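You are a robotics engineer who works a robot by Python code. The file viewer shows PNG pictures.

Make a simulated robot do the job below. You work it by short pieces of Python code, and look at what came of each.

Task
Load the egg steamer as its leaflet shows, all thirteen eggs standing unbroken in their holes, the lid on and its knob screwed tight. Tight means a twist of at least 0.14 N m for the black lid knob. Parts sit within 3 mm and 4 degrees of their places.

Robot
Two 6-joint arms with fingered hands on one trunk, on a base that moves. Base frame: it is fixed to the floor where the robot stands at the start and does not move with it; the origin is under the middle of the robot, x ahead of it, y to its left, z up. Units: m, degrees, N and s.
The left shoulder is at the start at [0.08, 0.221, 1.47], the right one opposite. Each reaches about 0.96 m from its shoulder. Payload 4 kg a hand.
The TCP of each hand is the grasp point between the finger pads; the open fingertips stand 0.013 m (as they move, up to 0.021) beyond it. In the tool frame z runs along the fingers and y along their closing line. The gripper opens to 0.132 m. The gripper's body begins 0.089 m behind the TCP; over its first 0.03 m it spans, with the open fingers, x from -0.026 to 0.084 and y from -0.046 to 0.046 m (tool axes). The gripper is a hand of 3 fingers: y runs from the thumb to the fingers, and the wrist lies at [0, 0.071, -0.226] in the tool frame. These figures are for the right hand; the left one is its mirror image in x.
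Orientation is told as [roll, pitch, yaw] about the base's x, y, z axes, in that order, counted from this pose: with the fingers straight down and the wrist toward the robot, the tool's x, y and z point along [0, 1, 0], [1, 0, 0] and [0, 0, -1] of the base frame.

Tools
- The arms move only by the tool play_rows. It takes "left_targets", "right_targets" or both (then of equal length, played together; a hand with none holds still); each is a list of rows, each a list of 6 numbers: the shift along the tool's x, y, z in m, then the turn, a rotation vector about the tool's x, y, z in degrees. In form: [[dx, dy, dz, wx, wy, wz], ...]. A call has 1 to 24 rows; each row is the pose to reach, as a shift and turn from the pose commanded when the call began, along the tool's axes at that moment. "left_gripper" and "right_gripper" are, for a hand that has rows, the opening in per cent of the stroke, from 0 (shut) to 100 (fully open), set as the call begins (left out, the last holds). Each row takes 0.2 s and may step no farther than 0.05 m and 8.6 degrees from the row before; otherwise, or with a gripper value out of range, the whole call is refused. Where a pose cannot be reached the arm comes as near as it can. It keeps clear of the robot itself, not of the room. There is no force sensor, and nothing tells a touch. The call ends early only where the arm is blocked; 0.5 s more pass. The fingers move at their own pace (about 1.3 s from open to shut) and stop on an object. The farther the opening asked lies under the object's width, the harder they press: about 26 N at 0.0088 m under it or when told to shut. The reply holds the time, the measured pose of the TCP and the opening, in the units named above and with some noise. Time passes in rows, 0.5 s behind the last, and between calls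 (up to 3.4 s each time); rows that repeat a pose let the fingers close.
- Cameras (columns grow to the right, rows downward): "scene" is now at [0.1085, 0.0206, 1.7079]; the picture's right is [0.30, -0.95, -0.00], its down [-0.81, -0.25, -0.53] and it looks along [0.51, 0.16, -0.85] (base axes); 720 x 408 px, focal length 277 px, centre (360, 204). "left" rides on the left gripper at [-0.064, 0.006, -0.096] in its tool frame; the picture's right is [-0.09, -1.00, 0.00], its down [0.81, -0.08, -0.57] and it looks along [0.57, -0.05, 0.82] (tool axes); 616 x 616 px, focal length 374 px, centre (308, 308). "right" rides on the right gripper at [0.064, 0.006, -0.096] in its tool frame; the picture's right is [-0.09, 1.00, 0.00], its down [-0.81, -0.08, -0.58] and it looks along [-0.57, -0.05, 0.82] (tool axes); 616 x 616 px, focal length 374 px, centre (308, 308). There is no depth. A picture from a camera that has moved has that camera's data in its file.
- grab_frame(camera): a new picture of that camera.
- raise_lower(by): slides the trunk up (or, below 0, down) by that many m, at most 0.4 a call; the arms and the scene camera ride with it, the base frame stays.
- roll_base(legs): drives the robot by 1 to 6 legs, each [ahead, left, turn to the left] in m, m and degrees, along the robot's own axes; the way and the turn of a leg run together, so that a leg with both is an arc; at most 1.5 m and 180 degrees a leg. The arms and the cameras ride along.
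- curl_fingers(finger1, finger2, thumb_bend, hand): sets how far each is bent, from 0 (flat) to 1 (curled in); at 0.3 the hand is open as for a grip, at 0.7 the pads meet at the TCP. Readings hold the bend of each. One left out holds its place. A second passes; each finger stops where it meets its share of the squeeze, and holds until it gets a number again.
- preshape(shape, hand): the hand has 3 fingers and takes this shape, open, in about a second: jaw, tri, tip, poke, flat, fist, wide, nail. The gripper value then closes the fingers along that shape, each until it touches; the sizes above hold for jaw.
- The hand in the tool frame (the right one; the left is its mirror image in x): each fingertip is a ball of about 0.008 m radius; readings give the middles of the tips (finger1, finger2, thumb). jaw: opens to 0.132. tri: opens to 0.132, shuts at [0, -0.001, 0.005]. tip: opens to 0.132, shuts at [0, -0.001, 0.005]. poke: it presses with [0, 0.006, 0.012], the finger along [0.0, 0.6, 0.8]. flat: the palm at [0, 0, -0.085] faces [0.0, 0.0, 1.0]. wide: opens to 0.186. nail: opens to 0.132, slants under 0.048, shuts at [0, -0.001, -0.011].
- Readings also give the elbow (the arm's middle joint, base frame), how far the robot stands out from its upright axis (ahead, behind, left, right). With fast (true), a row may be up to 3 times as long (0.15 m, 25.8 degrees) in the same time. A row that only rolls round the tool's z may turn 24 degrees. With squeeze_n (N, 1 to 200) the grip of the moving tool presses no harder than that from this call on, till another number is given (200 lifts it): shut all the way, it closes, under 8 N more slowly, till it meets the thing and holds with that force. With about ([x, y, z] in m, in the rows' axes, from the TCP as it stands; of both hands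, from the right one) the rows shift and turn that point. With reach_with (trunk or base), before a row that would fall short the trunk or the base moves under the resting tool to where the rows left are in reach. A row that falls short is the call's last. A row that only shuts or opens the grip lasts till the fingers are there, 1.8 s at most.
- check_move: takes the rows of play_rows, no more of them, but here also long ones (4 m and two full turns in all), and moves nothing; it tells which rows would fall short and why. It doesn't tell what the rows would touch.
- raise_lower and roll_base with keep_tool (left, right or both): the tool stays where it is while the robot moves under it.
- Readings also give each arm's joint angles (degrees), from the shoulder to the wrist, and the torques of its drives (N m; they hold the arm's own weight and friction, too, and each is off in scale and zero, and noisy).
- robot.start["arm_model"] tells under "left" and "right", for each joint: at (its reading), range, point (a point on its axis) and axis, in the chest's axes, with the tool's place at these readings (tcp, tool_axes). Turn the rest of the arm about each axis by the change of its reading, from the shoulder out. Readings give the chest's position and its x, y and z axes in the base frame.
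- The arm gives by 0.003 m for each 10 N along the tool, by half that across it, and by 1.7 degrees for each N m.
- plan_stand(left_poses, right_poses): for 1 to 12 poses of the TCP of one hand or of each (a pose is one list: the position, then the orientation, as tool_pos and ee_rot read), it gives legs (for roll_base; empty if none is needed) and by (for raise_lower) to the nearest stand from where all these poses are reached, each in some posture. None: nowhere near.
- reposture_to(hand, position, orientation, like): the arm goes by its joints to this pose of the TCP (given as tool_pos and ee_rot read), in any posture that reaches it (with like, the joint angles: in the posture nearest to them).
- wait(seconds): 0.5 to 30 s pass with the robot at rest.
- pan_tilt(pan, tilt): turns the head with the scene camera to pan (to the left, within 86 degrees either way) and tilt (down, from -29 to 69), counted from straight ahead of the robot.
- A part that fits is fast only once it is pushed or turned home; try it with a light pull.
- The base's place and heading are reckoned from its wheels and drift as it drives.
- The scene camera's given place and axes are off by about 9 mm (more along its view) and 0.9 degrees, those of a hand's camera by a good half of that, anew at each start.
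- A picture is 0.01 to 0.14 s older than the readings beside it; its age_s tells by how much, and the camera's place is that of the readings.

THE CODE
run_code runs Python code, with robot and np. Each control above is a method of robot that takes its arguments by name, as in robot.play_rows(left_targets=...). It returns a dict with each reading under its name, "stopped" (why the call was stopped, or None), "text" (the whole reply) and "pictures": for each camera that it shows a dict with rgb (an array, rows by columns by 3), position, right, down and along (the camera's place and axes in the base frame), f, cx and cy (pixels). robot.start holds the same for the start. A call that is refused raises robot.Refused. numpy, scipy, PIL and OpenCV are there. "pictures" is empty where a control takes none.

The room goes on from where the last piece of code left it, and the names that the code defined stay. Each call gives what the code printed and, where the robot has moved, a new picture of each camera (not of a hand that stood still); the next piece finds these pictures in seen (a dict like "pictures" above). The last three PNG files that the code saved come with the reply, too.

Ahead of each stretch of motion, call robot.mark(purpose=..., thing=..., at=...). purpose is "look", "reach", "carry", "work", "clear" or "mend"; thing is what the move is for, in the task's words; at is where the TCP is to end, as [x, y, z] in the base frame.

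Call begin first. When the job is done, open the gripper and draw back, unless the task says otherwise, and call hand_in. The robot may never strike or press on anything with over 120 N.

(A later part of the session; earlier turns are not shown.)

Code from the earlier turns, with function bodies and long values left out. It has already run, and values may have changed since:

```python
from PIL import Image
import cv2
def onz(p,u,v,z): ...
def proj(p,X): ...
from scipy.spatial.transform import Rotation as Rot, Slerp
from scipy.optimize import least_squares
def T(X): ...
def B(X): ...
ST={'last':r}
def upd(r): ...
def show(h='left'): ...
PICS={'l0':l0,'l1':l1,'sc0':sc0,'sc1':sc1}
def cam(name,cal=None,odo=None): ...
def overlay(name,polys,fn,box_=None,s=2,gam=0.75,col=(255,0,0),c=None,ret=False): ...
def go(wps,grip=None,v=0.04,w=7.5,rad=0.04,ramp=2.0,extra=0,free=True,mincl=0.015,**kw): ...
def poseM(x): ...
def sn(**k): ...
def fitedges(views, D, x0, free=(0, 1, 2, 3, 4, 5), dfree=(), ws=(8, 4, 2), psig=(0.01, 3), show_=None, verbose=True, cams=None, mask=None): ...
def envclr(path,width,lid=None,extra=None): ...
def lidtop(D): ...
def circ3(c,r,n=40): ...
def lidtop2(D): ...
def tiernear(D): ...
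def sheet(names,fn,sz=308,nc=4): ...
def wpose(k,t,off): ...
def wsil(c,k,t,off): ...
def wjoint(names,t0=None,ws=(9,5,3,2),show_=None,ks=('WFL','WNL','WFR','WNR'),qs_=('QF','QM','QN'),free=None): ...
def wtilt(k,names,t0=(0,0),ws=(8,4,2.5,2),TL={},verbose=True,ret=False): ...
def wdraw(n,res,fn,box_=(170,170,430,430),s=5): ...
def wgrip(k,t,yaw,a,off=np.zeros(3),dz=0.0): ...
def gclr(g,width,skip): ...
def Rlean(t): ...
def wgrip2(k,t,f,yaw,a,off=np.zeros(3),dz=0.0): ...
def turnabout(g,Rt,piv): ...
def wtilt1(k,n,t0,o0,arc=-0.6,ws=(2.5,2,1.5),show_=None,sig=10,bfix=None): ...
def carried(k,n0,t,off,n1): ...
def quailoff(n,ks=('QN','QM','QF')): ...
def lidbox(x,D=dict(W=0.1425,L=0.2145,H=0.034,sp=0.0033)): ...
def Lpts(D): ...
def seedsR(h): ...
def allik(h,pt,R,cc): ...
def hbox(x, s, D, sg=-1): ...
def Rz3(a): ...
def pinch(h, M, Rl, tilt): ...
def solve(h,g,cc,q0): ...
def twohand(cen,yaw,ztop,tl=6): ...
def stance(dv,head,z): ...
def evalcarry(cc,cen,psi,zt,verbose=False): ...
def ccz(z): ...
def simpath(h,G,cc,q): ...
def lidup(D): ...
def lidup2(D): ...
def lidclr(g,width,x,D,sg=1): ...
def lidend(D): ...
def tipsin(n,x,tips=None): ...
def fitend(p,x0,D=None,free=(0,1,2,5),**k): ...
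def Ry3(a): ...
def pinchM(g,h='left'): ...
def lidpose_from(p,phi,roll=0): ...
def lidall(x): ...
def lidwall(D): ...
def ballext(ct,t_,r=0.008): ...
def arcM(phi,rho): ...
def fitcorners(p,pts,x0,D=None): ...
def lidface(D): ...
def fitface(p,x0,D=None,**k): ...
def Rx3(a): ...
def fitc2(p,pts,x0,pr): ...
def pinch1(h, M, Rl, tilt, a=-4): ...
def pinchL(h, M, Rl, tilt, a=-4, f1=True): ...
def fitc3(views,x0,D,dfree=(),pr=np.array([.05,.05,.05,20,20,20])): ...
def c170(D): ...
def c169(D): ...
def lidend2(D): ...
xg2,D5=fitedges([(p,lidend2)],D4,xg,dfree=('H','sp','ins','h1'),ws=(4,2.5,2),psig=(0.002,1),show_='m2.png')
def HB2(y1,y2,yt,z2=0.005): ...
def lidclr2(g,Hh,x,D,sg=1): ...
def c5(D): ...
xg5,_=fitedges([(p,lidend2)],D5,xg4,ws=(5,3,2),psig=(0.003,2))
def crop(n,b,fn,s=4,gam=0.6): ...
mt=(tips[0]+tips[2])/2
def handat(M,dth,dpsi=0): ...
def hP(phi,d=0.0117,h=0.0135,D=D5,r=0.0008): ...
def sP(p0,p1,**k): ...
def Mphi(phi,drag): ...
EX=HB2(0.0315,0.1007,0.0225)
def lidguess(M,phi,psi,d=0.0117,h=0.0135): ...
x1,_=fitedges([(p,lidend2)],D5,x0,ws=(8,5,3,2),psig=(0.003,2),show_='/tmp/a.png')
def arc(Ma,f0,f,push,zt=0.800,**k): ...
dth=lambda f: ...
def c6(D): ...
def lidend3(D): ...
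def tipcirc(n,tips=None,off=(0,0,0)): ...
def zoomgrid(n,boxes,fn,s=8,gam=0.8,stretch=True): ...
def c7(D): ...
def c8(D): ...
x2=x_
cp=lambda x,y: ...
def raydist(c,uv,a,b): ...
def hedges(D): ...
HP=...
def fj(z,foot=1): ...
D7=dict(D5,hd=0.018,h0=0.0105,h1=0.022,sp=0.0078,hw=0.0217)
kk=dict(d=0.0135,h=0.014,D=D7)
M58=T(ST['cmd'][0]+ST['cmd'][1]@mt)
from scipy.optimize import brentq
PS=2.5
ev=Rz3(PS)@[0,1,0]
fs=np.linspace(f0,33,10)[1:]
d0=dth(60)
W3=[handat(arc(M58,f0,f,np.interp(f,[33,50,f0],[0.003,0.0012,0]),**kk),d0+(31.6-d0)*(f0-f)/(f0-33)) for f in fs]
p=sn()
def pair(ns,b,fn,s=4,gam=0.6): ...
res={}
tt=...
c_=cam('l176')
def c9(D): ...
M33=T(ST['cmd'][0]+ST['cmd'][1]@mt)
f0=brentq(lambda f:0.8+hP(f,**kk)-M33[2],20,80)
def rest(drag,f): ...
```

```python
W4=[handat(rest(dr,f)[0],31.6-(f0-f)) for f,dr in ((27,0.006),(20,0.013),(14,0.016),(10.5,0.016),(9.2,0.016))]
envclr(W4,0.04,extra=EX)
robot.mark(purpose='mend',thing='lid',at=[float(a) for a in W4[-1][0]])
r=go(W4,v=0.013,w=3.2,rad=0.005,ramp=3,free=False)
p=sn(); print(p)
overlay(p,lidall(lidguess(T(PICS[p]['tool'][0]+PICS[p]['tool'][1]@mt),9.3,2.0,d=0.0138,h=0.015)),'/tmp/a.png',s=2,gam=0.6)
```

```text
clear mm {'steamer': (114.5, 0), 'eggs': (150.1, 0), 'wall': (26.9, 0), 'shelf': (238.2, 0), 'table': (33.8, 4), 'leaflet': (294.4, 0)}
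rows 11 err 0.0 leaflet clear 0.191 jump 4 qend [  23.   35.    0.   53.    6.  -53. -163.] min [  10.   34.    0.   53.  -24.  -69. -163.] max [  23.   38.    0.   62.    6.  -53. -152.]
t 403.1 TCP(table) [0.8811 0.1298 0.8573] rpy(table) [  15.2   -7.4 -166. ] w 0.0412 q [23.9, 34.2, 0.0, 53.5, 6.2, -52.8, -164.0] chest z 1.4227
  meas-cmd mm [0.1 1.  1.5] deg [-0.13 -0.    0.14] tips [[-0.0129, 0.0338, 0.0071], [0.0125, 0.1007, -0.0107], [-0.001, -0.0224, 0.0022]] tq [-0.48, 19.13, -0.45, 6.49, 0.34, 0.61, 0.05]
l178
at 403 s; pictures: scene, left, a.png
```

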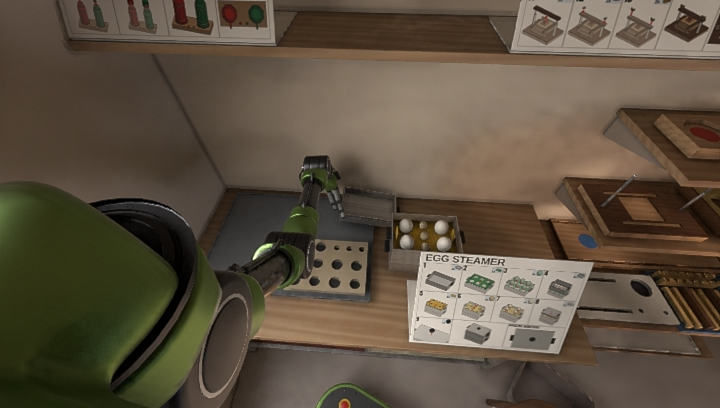

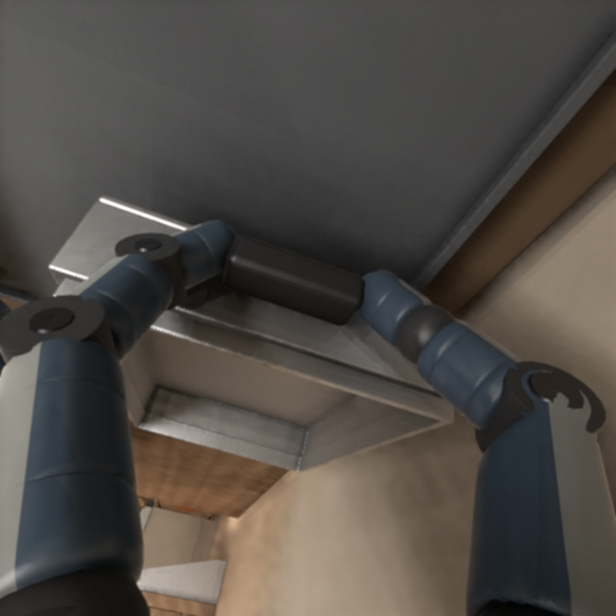

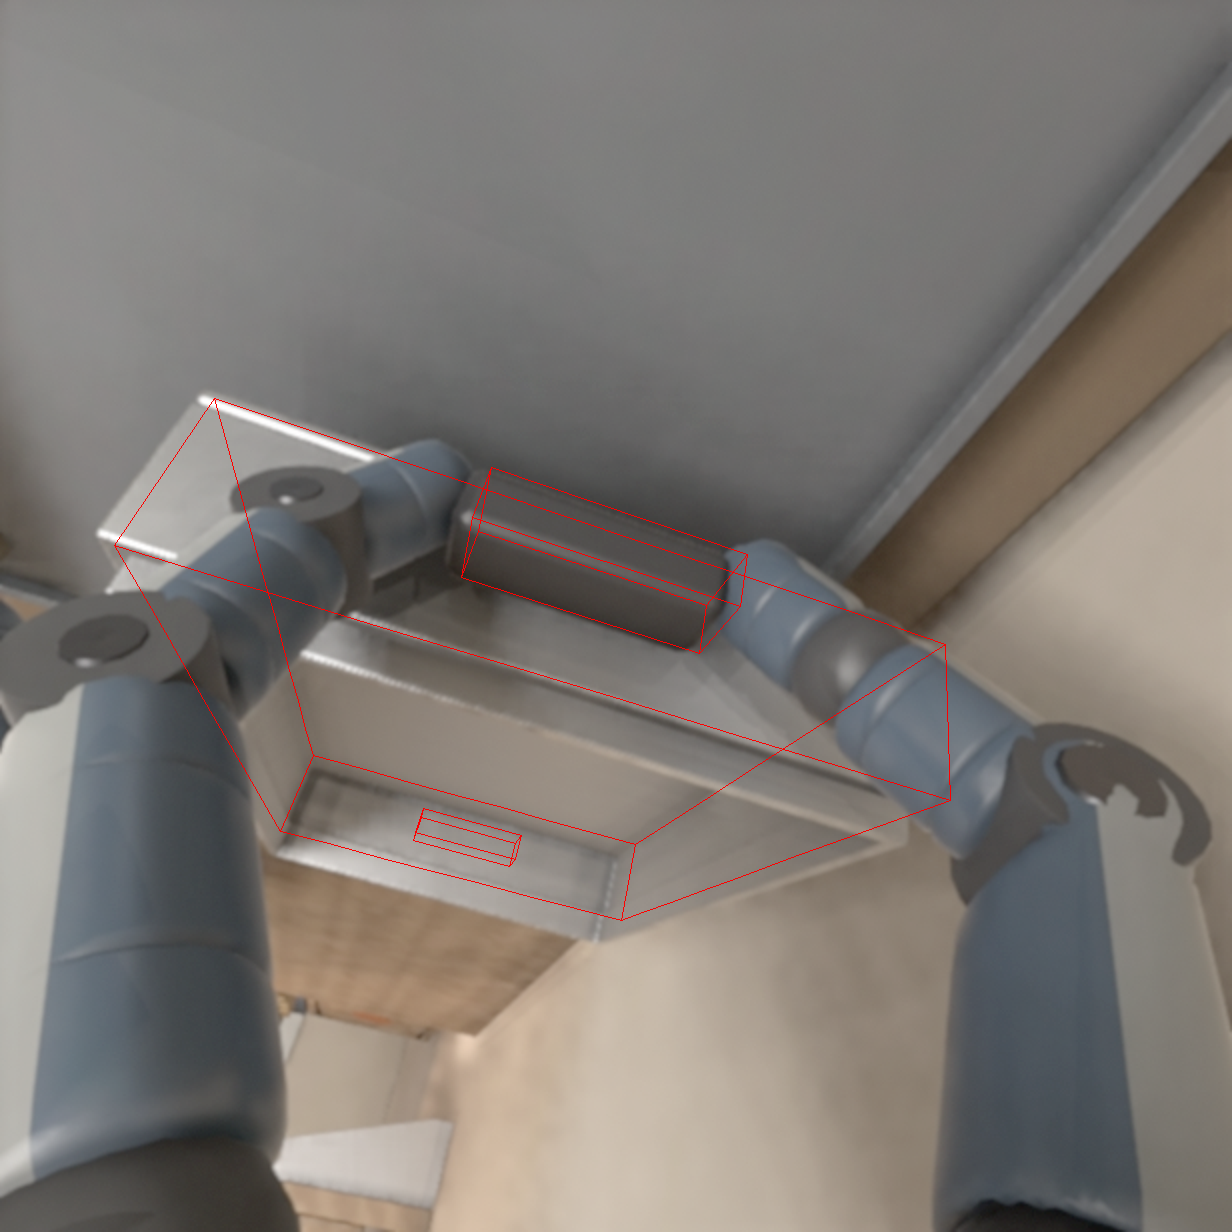

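```python
r=upd(robot.curl_fingers(finger1=0.52,thumb_bend=0.565,hand='left')); print(r['left_fingertips'],r['left_bend'])
r=upd(robot.wait(seconds=1.0)); show(); print(r['left_fingertips'],r['left_bend'])
p=sn(); print(p)
pair(['l178',p],(30,170,510,480),'/tmp/a.png',2.2)
```

```text
[[-0.0118, 0.0378, 0.0054], [0.0125, 0.1007, -0.0107], [0.0005, -0.0333, 0.0038]] [0.52, 0.04, 0.55]
t 405.2 TCP(table) [0.881  0.1295 0.8569] rpy(table) [  15.1   -7.4 -166. ] w 0.0562 q [23.9, 34.2, 0.0, 53.6, 6.1, -52.7, -163.8] chest z 1.4227
[[-0.0116, 0.0377, 0.0048], [0.0125, 0.1007, -0.0107], [0.0005, -0.0333, 0.0038]] [0.52, 0.04, 0.55]
l179
at 405 s; pictures: scene, left, a.png
```

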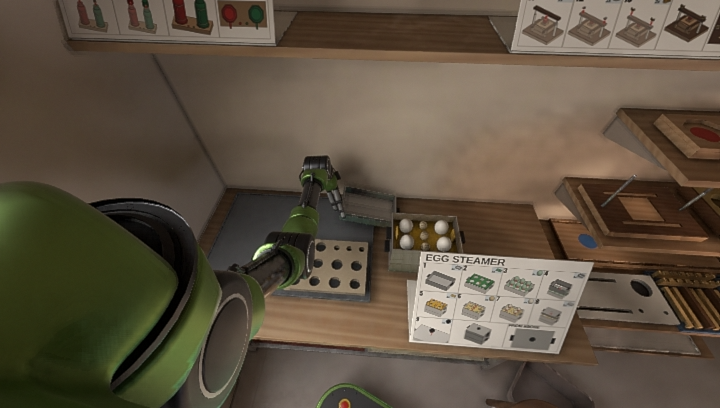

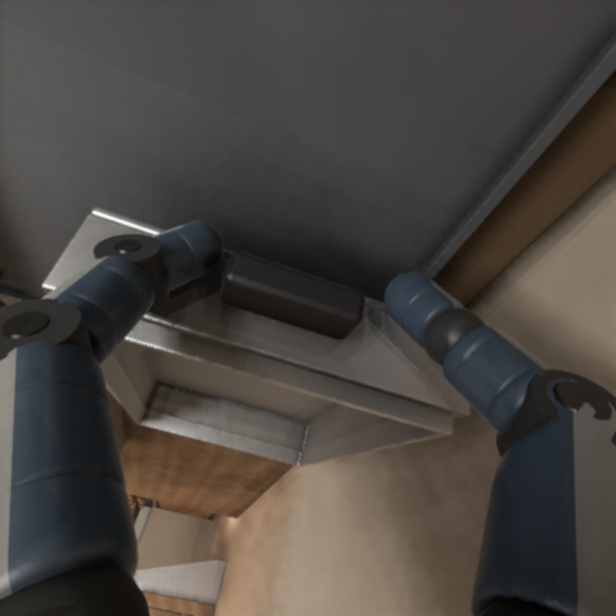

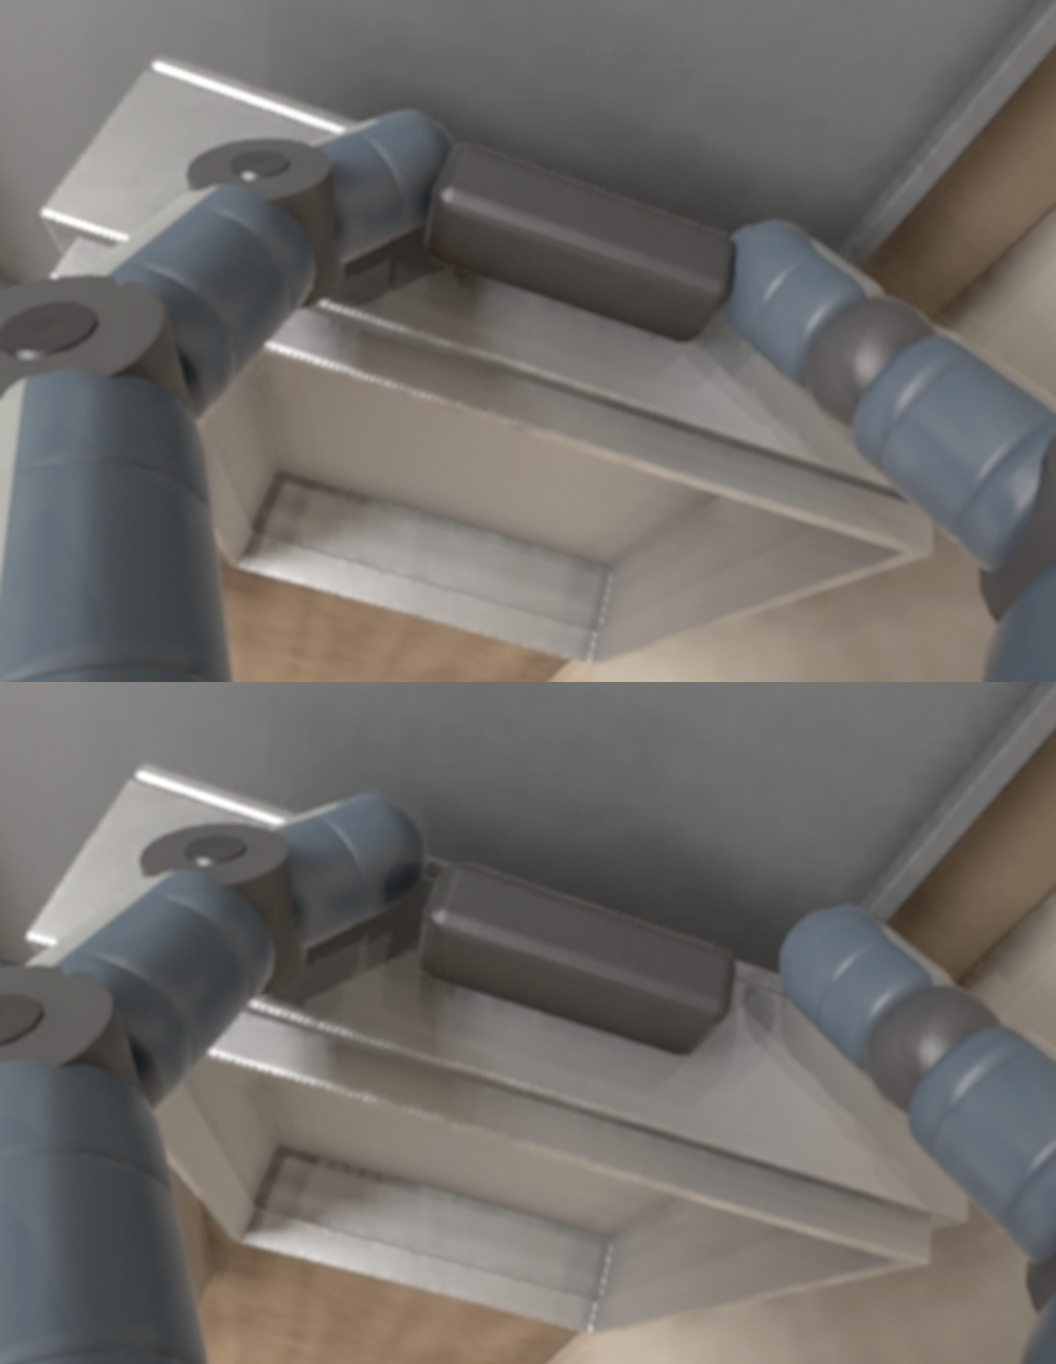

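```python
zoomgrid(p,[(30,195,110,305),(420,390,490,450)],'/tmp/a.png',s=8)
zoomgrid(p,[(115,400,165,450),(275,440,325,490)],'/tmp/b.png',s=10)
zoomgrid(p,[(210,235,380,350)],'/tmp/c.png',s=8)
```

```text
at 405 s; pictures: a.png, b.png, c.png
```

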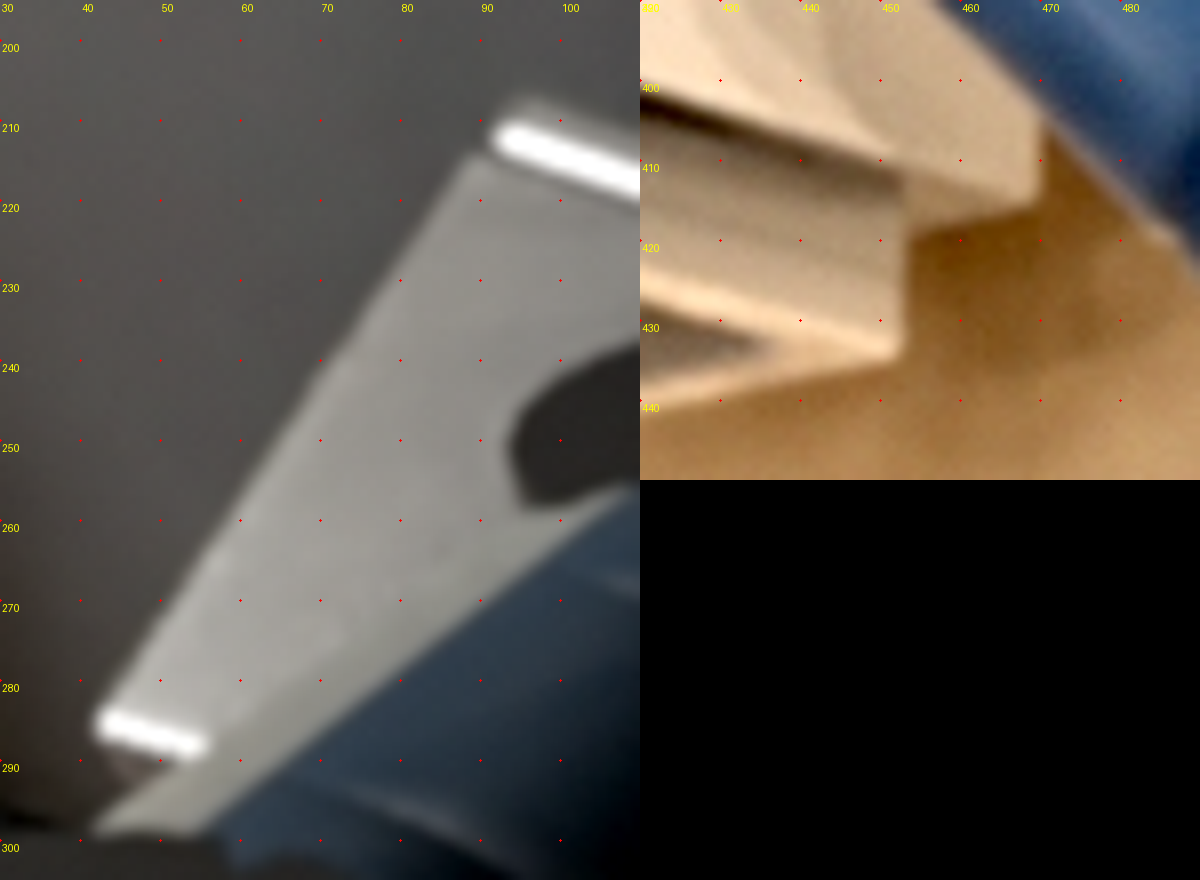

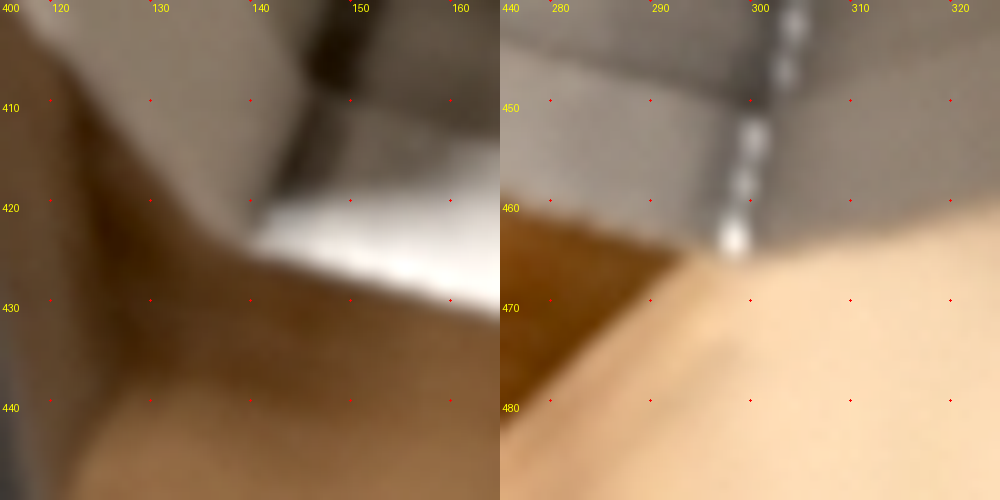

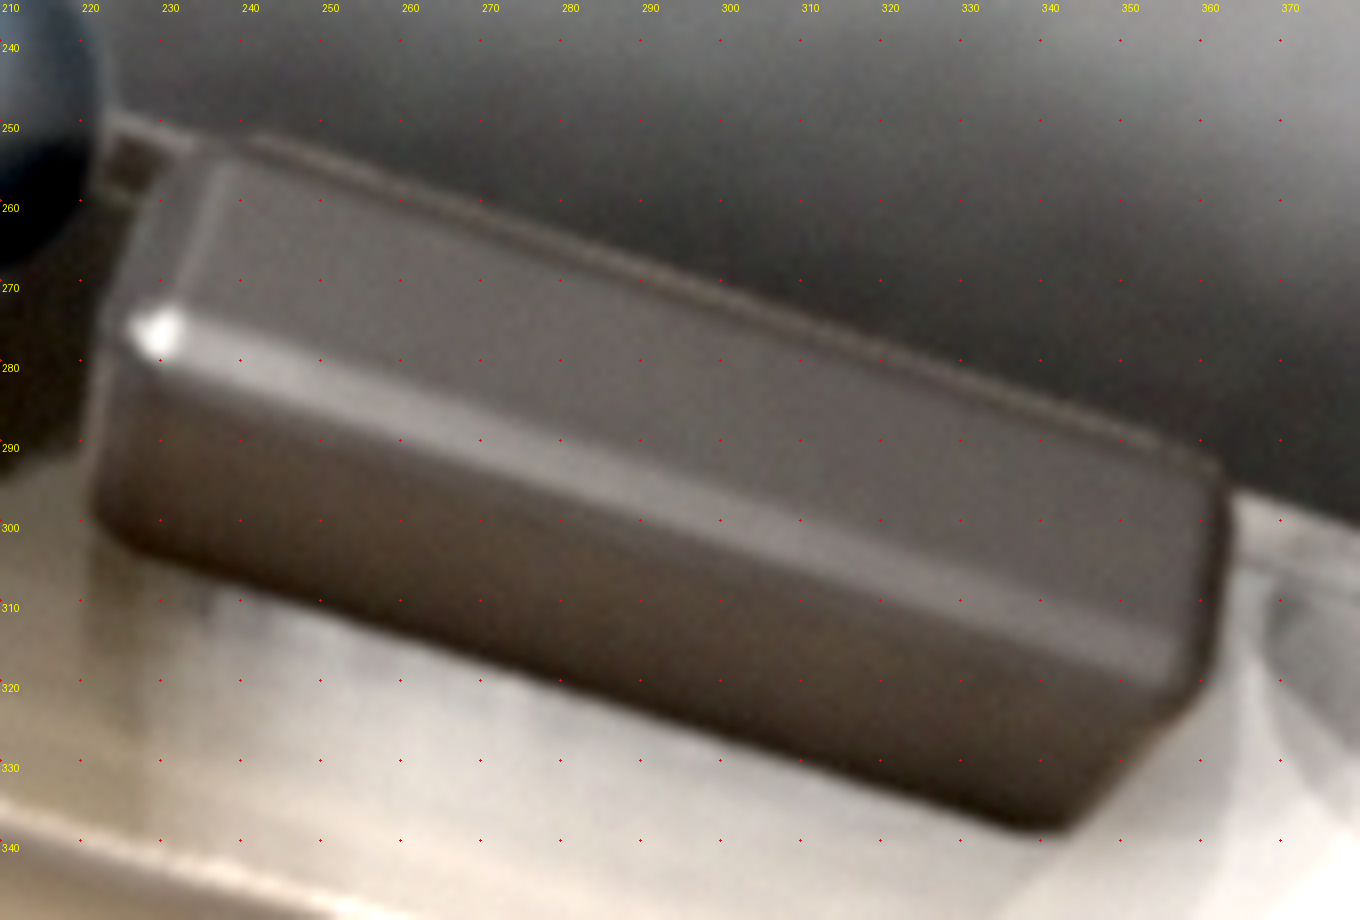

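```python
def c10(D):
    w,l,i,Hs,H=D['W']/2,D['L']/2,D['ins'],D['H']+D['sp'],D['H']
    return [((-w,l,0),(95,206.8)),((-w,l,H),(41.2,286.2)),((w,l,H),(470,415.3)),((w-i,l-i,Hs),(452.8,434.8)),((w-i,-l+i,Hs),(299.5,466.3)),((-w+i,-l+i,Hs),(137,424.8))]
x4,_=fitc3([(p,c10)],lidguess(T(PICS[p]['tool'][0]+PICS[p]['tool'][1]@mt),11,2.0),D7,pr=np.array([.02,.02,.02,5,5,5]))
z8=lambda x,y:(210+x/8,235+y/8)
HP2={n:{k:[cp(*q_) for q_ in v] for k,v in HP[n].items()} for n in HP}
HP2['l179']=dict(o0=[z8(290,134),z8(1180,443)],i1=[z8(150,556),z8(1010,829)],oL=[z8(165,175),z8(105,300)],tL=[z8(92,350),z8(84,480)],oR=[z8(1234,520),z8(1220,650)],tR=[z8(1185,720),z8(1090,818)])
keys=['hw','hd','h0','h1','sp','H','r','ins']; D6=dict(D7,r=0.0022)
VV=(('l175',c8),('l176',c7),('l179',c10))
def fj(z):
    D=dict(D6); D.update(zip(keys,z[18:])); out=[]
    for j,(n,c_) in enumerate(VV):
        o,R=poseM(z[6*j:6*j+6]); c=cam(n); E=hedges(D)
        for P,uv in c_(D): out+=list((proj(c,R@np.array(P)+o)-uv)/(0.7 if P[2]>=0 else 3))
        for k,pts in HP2[n].items():
            for q_ in pts: out.append((raydist(c,q_,R@np.array(E[k][0])+o,R@np.array(E[k][1])+o)-D['r'])/0.0002)
    return np.array(out)
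s=least_squares(fj,np.r_[x1,x2,x4,[D6[k] for k in keys]],x_scale=([.001]*3+[.5]*3)*3+[.001]*len(keys))
D8=dict(D6); D8.update(zip(keys,s.x[18:])); print({k:round(float(D8[k]),4) for k in keys},'cost',round(s.cost,1)); print(s.fun.round(1))
for j,(n,_) in enumerate(VV):
    x=s.x[6*j:6*j+6]; o,R=poseM(x); print(n,x.round(4),((tipsin(n,x,tt)-[0,D5['L']/2,0])*1000).round(1)[[0,2]].tolist(),'foot',(o+R@[0,-D8['L']/2-D8['hd'],D8['h0']]).round(4),(o+R@[0,-D8['L']/2,0]).round(4))
x4=s.x[12:18]
overlay(p,tipcirc(p)+hbox(x4,1,D8,1),'/tmp/a.png',box_=(170,190,450,370),s=4.5,gam=0.6)
overlay('l176',tipcirc('l176')+hbox(s.x[6:12],1,D8,1),'/tmp/b.png',box_=(170,190,450,370),s=4.5,gam=0.6)
```

```text
[ 0.8763  0.0157  0.8183 10.9275  0.1847  1.3651] [-0.8  0.   0.9 -0.1 -0.6 -0.9  0.4  1.   1.7  0.4 -1.4 -0.7 -0.1 -0.1  0.2 -0.   0.  -0.1]
{'hw': 0.0218, 'hd': 0.0165, 'h0': 0.0094, 'h1': 0.0206, 'sp': 0.0073, 'H': 0.0327, 'r': 0.0006, 'ins': 0.0036} cost 50.9
[ 0.4 -0.9 -0.1 -0.5  0.5  0.3 -0.2  0.1  0.4  0.5 -0.7 -0.7 -0.5 -1.  -2.6  0.1 -2.9  0.9  1.5  0.5 -1.5  2.2  0.2 -0.8 -1.2  1.1  0.8  1.6  0.9  1.7 -2.2
 -0.9  1.  -0.5 -0.7  0.5  2.7  0.2 -0.5 -2.8 -1.3 -1.1 -0.8 -2.2 -0.3 -0.7 -1.1 -0.9  0.8 -0.3  3.4  1.3 -1.2 -0.9  1.6  0.2 -0.9 -0.6  0.   2.   1.5 -0.3
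 -0.   1.2  0.   0.4]
l175 [ 0.879   0.0001  0.8589 33.153  -2.5993  3.1083] [[-26.7, 13.4, 15.8], [29.7, 11.8, 13.1]] foot [ 0.8875 -0.1078  0.7995] [ 0.8865 -0.0889  0.8006]
l176 [ 0.8798 -0.0444  0.8971 59.7531 -0.9014  1.3001] [[-26.5, 14.8, 14.0], [30.0, 14.7, 11.6]] foot [ 0.883  -0.1145  0.7955] [ 0.8824 -0.098   0.805 ]
l179 [ 0.8764  0.0158  0.8179 10.7797  0.0088  1.576 ] [[-27.0, 13.2, 10.1], [29.4, 14.7, 9.2]] foot [ 0.8798 -0.1069  0.8042] [ 0.8793 -0.0889  0.798 ]
at 405 s; pictures: a.png, b.png
```

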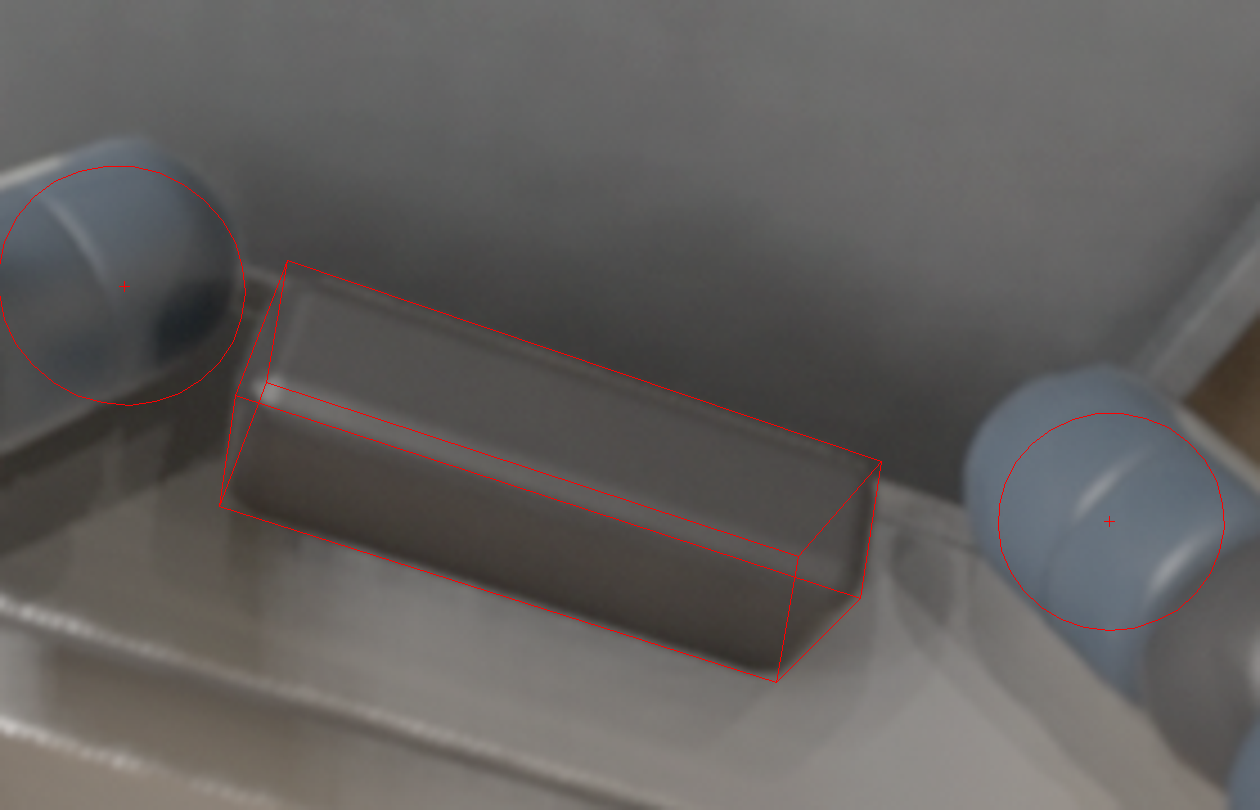

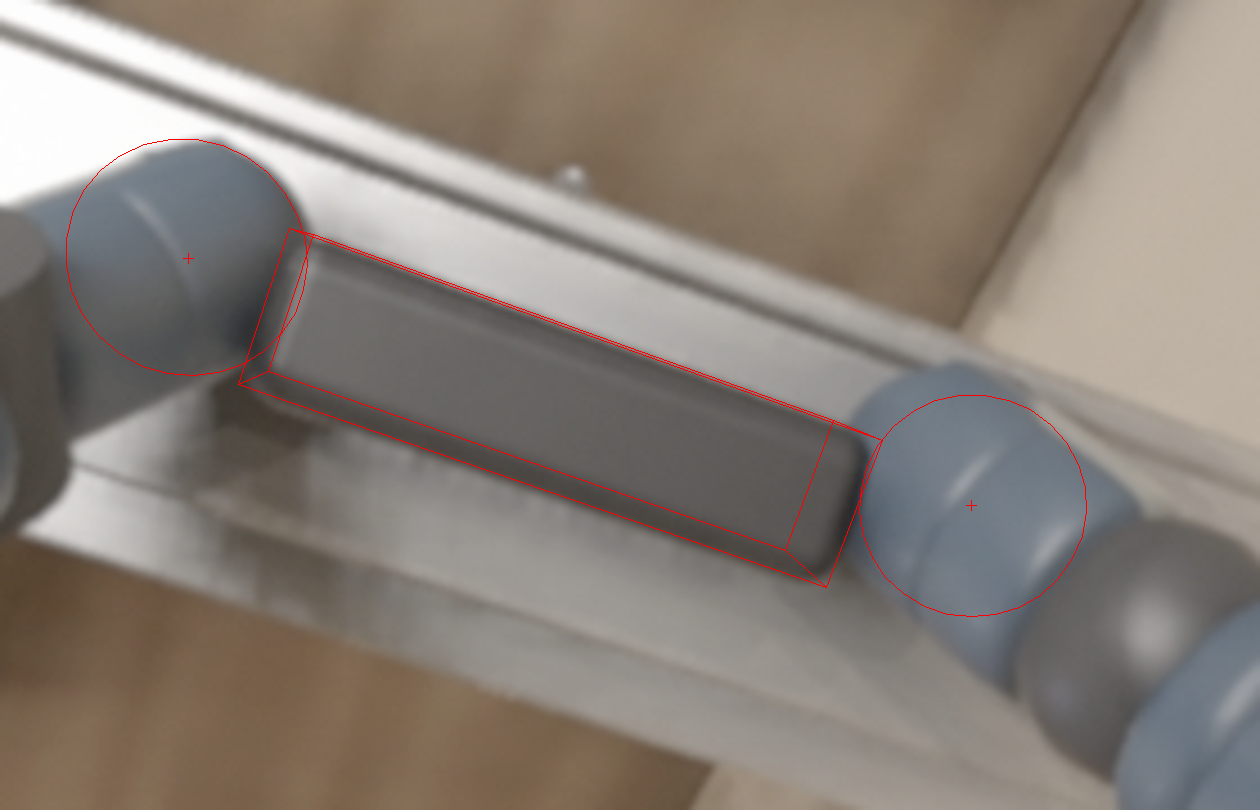

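```python
def fitpose(g,x,want,tips=tt,D=D8):
    # turn and shift the hand the least so that the two tips come to the wanted places in the lid's frame
    o,R=poseM(x); P=T(g[0]+tips[[0,2]]@g[1].T); Q=(np.array(want)+[0,D['L']/2,0])@R.T+o
    a=P[1]-P[0]; b=Q[1]-Q[0]; a/=np.linalg.norm(a); b/=np.linalg.norm(b); w=np.cross(a,b); Rt=Rot.from_rotvec(w).as_matrix()
    g2=turnabout(g,Rt,P.mean(0)); return g2[0]+B(Q.mean(0)-P.mean(0)),g2[1]
est=PICS[p]['tool']; gg=fitpose(est,x4,[[-0.0268,0.0096,0.0168],[0.0296,0.0096,0.0174]])
dp=gg[0]-est[0]; dR=gg[1]@est[1].T; print(T(dp)*1000,np.degrees(Rot.from_matrix(dR).as_rotvec()),T(est[0]-ST['cmd'][0])*1000)
goal=(gg[0]+0.5*(ST['cmd'][0]-est[0]),dR@ST['cmd'][1])
print(lidclr2(goal,HB2(0.0377,0.1007,0.033),x4,D8))
robot.mark(purpose='mend',thing='lid',at=[float(a) for a in goal[0]])
r=go([goal],v=0.004,w=1,free=False)
p=sn(); print(p)
def track(n0,n1,pts,w=9):
    # follow picked corners from one picture to the next by matching patches
    A=PICS[n0]['f32'].astype(np.float32); Bm=PICS[n1]['f32'].astype(np.float32); out=[]
    for (u,v),(u1,v1) in pts:
        t=cv2.getRectSubPix(A,(2*w+1,2*w+1),(u-0.5,v-0.5)); S_=cv2.getRectSubPix(Bm,(2*w+25,2*w+25),(u1-0.5,v1-0.5))
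        t=cv2.resize(t,None,fx=4,fy=4,interpolation=cv2.INTER_CUBIC); S_=cv2.resize(S_,None,fx=4,fy=4,interpolation=cv2.INTER_CUBIC)
        m=cv2.matchTemplate(S_,t,cv2.TM_CCOEFF_NORMED); _,sc,_,(i,j)=cv2.minMaxLoc(m); out.append((u1+i/4-12,v1+j/4-12,round(sc,2)))
    return out
def refit(n0,cf,xa,n1,xb,D=D8,thr=0.85):
    oa,Ra=poseM(xa); ob,Rb=poseM(xb); C=cf(D)
    tr=track(n0,n1,[(uv,np.array(uv)+proj(cam(n1),Rb@np.array(P)+ob)-proj(cam(n0),Ra@np.array(P)+oa)) for P,uv in C]); print(np.round(tr,2).tolist())
    C1=[(P,(t[0],t[1])) for (P,_),t in zip(C,tr) if t[2]>thr]
    x,_=fitc3([(n1,lambda D_:C1)],xb,D,pr=np.array([.005,.005,.005,2,2,2])); print('tips',((tipsin(n1,x,tt)-[0,D['L']/2,0])*1000).round(1)[[0,2]].tolist()); return x
x5=refit('l179',c10,x4,p,x4)
overlay(p,tipcirc(p)+hbox(x5,1,D8,1)+lidall(x5)[:-12],'/tmp/a.png',box_=(30,150,510,480),s=2.6,gam=0.6)
```

```text
[ 0.1423 -5.9029  6.6245] [ 0.1884 -1.1415 -1.7891] [0.2859 0.4498 0.0449]
[1.0, 5.0, 1.8, 845.6]
rows 5 err 0.0 leaflet clear 0.265 jump 1 qend [  23.   34.    0.   55.    7.  -54. -165.] min [  23.   34.    0.   53.    6.  -54. -165.] max [  23.   35.    0.   55.    7.  -53. -163.]
t 406.5 TCP(table) [0.8802 0.1252 0.863 ] rpy(table) [  15.1   -6.3 -167.7] w 0.056 q [23.5, 33.3, 0.0, 56.1, 6.7, -53.4, -165.2] chest z 1.4227
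  meas-cmd mm [-1.   2.1  0.5] deg [0.17 0.1  0.21] tips [[-0.0118, 0.0372, 0.0047], [0.0125, 0.1007, -0.0107], [0.0005, -0.0333, 0.0038]] tq [-1.07, 18.16, -0.54, 7.08, 0.37, 0.3, 0.08]
l180
[[101.95, 193.91, 1.0], [51.95, 271.15, 0.98], [488.83, 400.05, 0.73], [464.54, 409.88, 0.91], [311.85, 458.83, 0.96], [148.71, 421.06, 0.97]]
[ 0.8764  0.015   0.8184 10.7815 -0.2061  1.7413] [-0.4 -0.3  0.5  0.4 -0.2 -0.   1.3  0.5 -1.1 -0.6 -0.  -0.2  0.1  0.  -0.1  0.1]
tips [[-27.1, 11.4, 16.2], [29.4, 11.3, 16.5]]
at 407 s; pictures: scene, left, a.png
```

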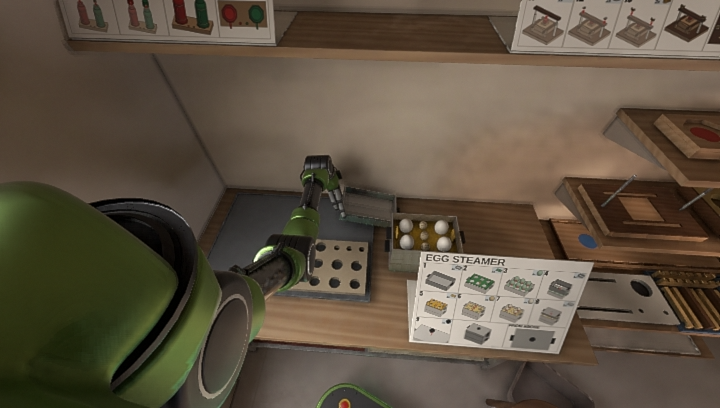

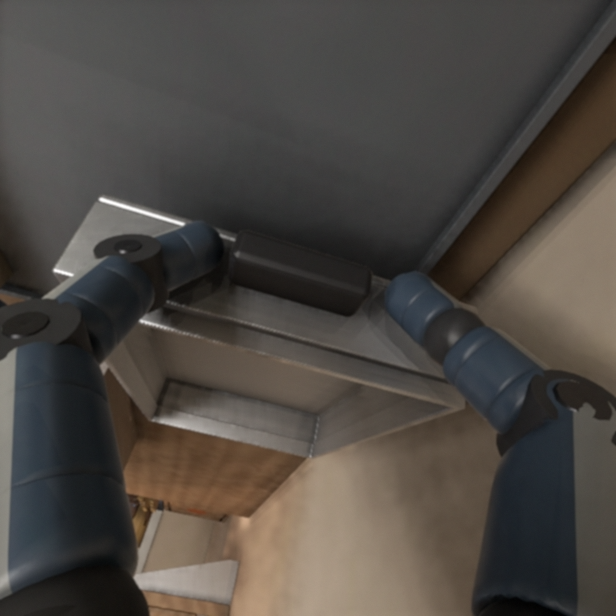

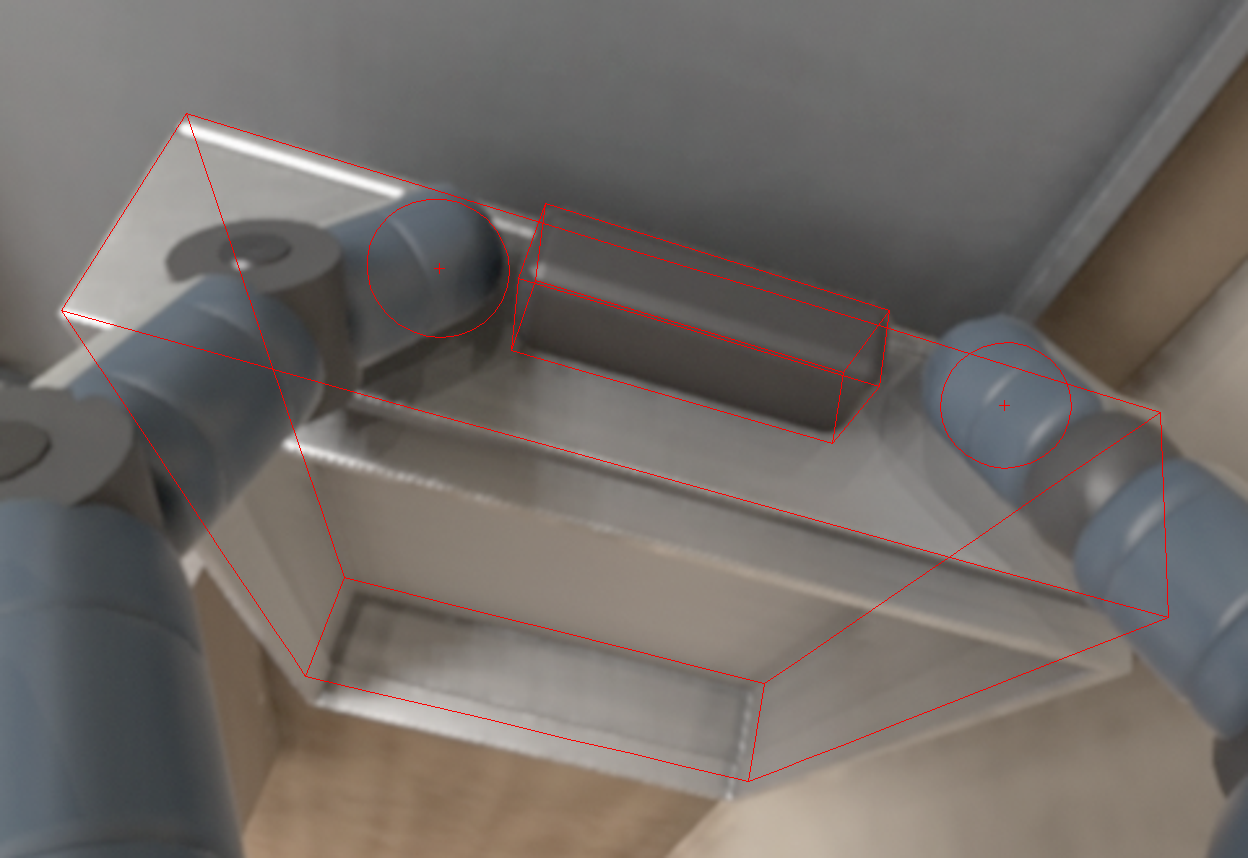

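```python
c=ST['cmd']; r=go([(c[0]+B([0,-0.0018,0.0005]),c[1])],v=0.002,w=1,free=False)
p=sn(); x6=refit('l179',c10,x4,p,x5)
r=upd(robot.curl_fingers(finger1=0.618,thumb_bend=0.60,hand='left')); print(r['left_fingertips'],r['left_bend'],r['left_width'])
r=upd(robot.wait(seconds=0.5)); show(); print(r['left_fingertips'],r['left_bend'],r['left_width'])
p=sn(); print(p); x7=refit('l179',c10,x4,p,x6)
overlay(p,tipcirc(p)+hbox(x7,1,D8,1)+lidall(x7)[:-12],'/tmp/a.png',box_=(30,150,510,480),s=2.6,gam=0.6)
pair(['l177',p],(170,205,450,345),'/tmp/b.png',4.5)
```

```text
rows 3 err 0.0 leaflet clear 0.265 jump 1 qend [  23.   34.    0.   56.    6.  -54. -165.] min [  23.   34.    0.   55.    6.  -54. -165.] max [  23.   34.    0.   56.    7.  -54. -165.]
t 408.7 TCP(table) [0.8821 0.1224 0.8635] rpy(table) [  15.1   -6.3 -167.7] w 0.0571 q [23.2, 33.3, 0.0, 56.2, 6.5, -53.5, -164.9] chest z 1.4227
  meas-cmd mm [0.9 1.1 0.5] deg [0.17 0.1  0.21] tips [[-0.0121, 0.0382, 0.0052], [0.0125, 0.1007, -0.0107], [0.0003, -0.0334, 0.0033]] tq [-1.36, 18.91, -0.34, 6.68, 0.41, 0.43, 0.12]
[[98.15, 191.3, 0.99], [48.36, 267.72, 0.98], [486.95, 396.24, 0.76], [463.62, 403.11, 0.87], [314.7, 456.69, 0.95], [152.21, 420.69, 0.98]]
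[ 0.8772  0.013   0.8178 10.8095 -0.1215  2.7213] [-0.4 -0.4  0.5  0.5 -0.2 -0.1  1.6  0.8 -1.5 -1.   0.2 -0.4 -0.1  0.   0.   0.5]
tips [[-25.2, 11.1, 17.3], [31.3, 10.1, 17.9]]
[[-0.0119, 0.0278, 0.0066], [0.0125, 0.1007, -0.0107], [0.0, -0.0266, 0.0026]] [0.58, 0.04, 0.56] 0.0414
t 411.0 TCP(table) [0.8814 0.1212 0.8628] rpy(table) [  15.1   -6.5 -167.7] w 0.0414 q [23.2, 33.4, 0.0, 56.2, 6.5, -53.8, -164.9] chest z 1.4227
[[-0.0119, 0.0278, 0.0066], [0.0125, 0.1007, -0.0107], [0.0, -0.0266, 0.0026]] [0.58, 0.04, 0.56] 0.0414
l182
[[112.3, 182.16, 0.69], [41.91, 264.27, 0.78], [472.89, 390.8, 0.72], [464.96, 412.11, 0.81], [321.6, 454.14, 0.9], [145.24, 416.4, 0.93]]
[0.8748 0.028  0.8189 9.5472 0.8107 2.7933] [-1.1 -0.   0.9  0.3 -0.5  3.   0.2 -0.6  0.5  0. ]
tips [[-24.4, -4.5, 21.4], [32.1, -5.6, 22.7]]
at 411 s; pictures: scene, left, a.png, b.png
```

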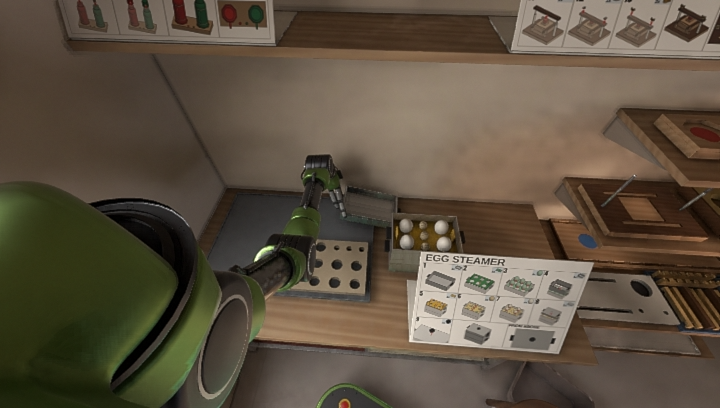

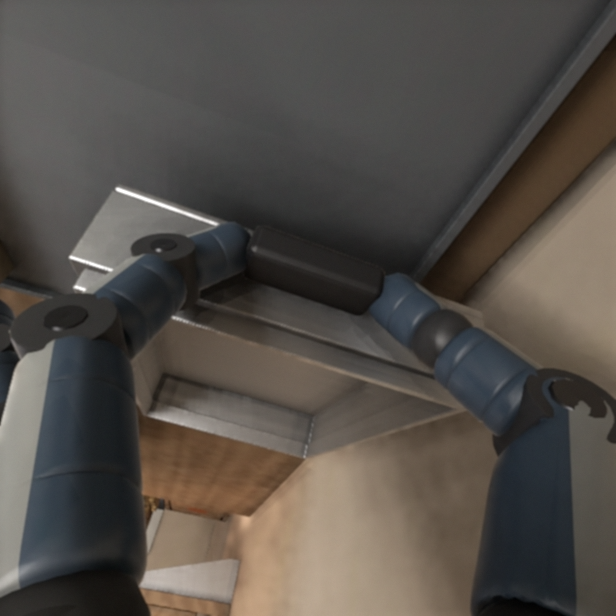

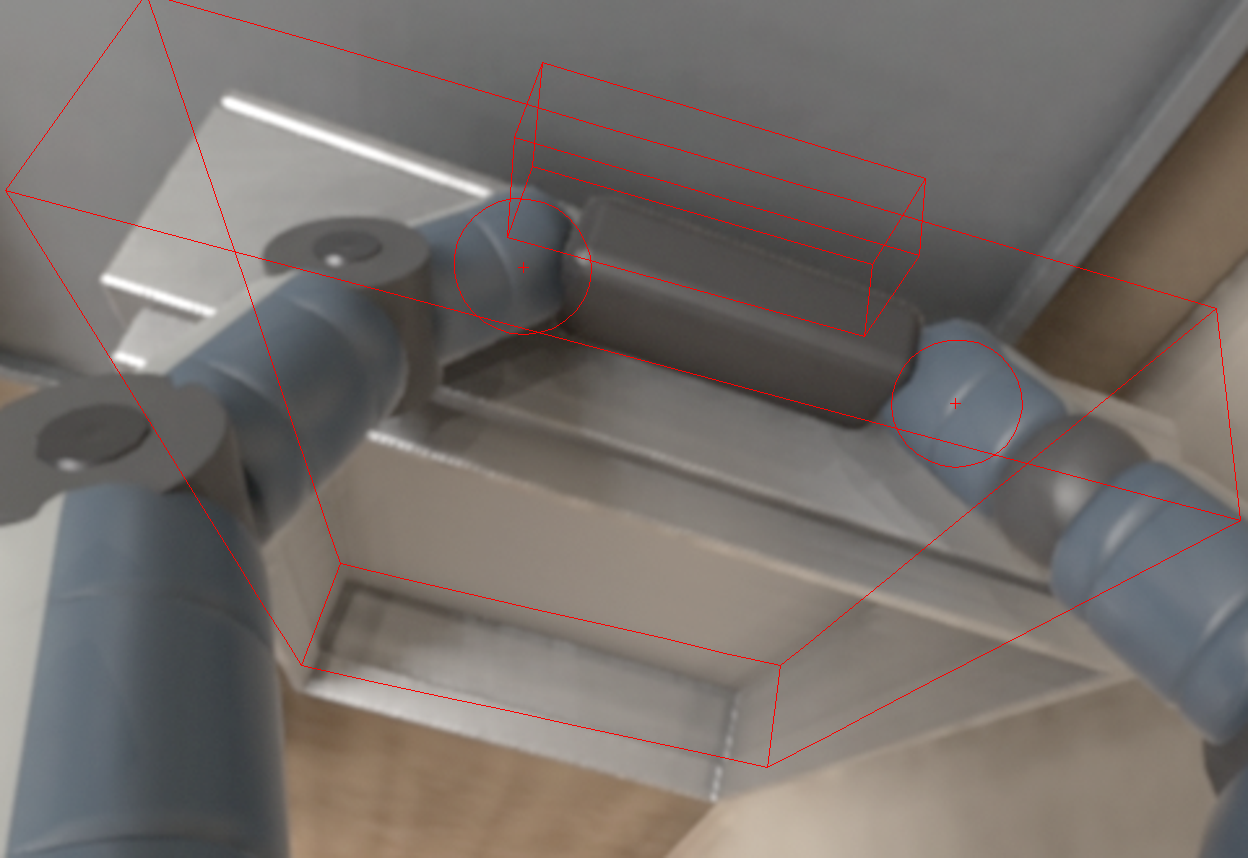

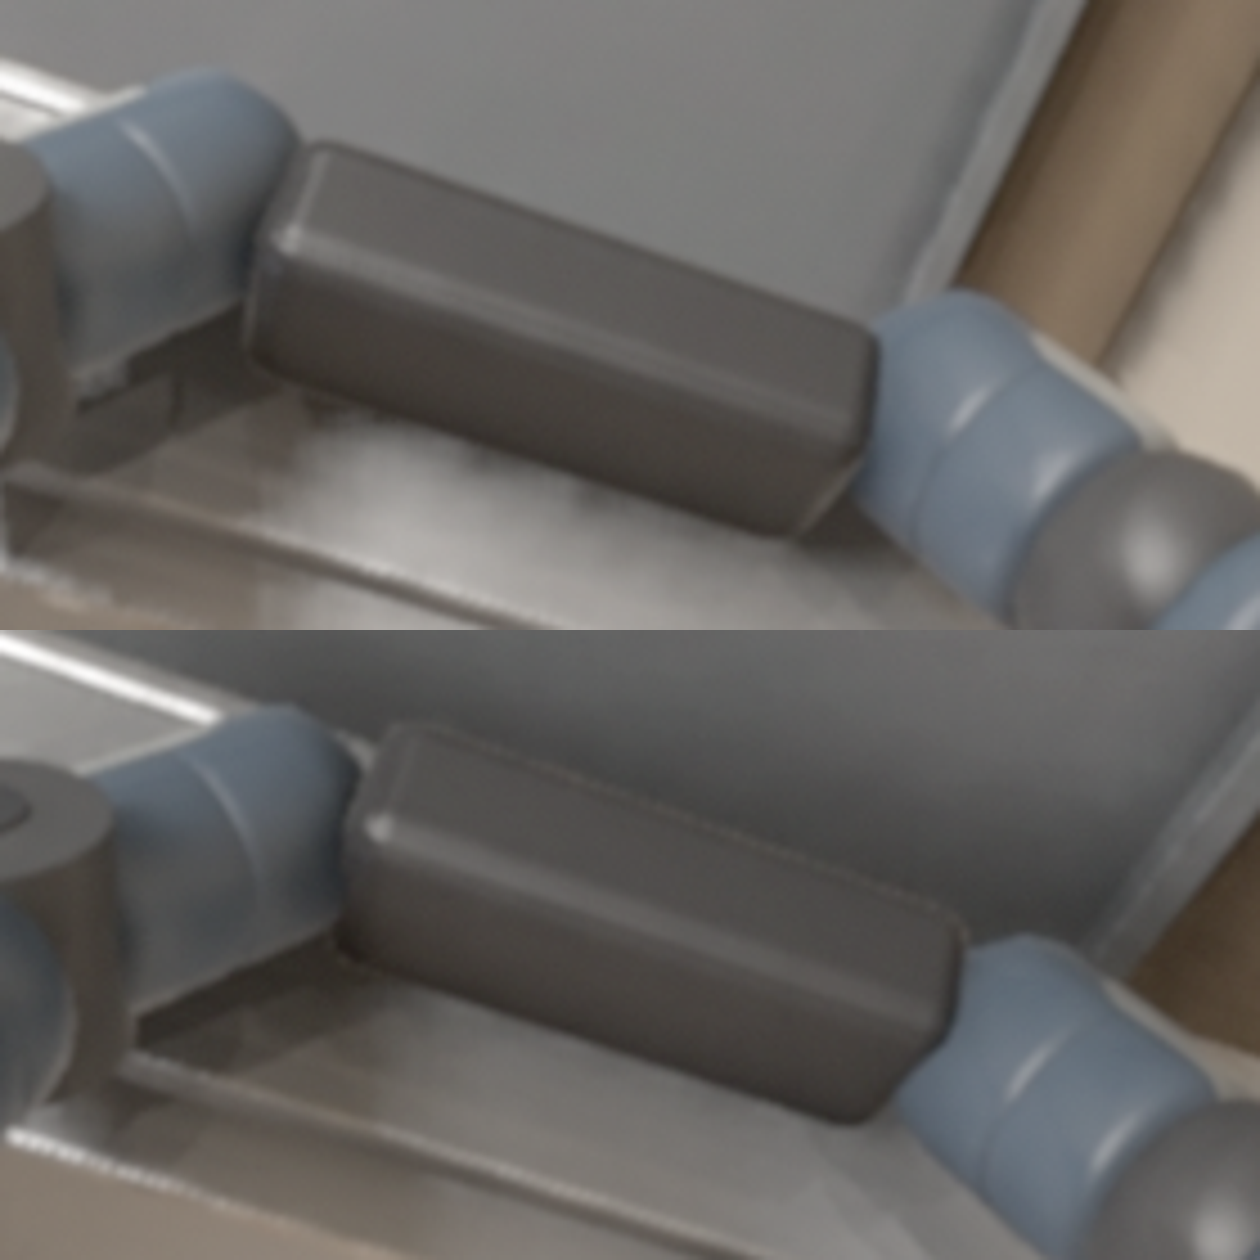

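```python
zoomgrid(p,[(60,175,135,300),(430,300,500,425)],'/tmp/a.png',s=8)
zoomgrid(p,[(120,390,170,440),(280,435,330,485)],'/tmp/b.png',s=10)
```

```text
at 411 s; pictures: a.png, b.png
```

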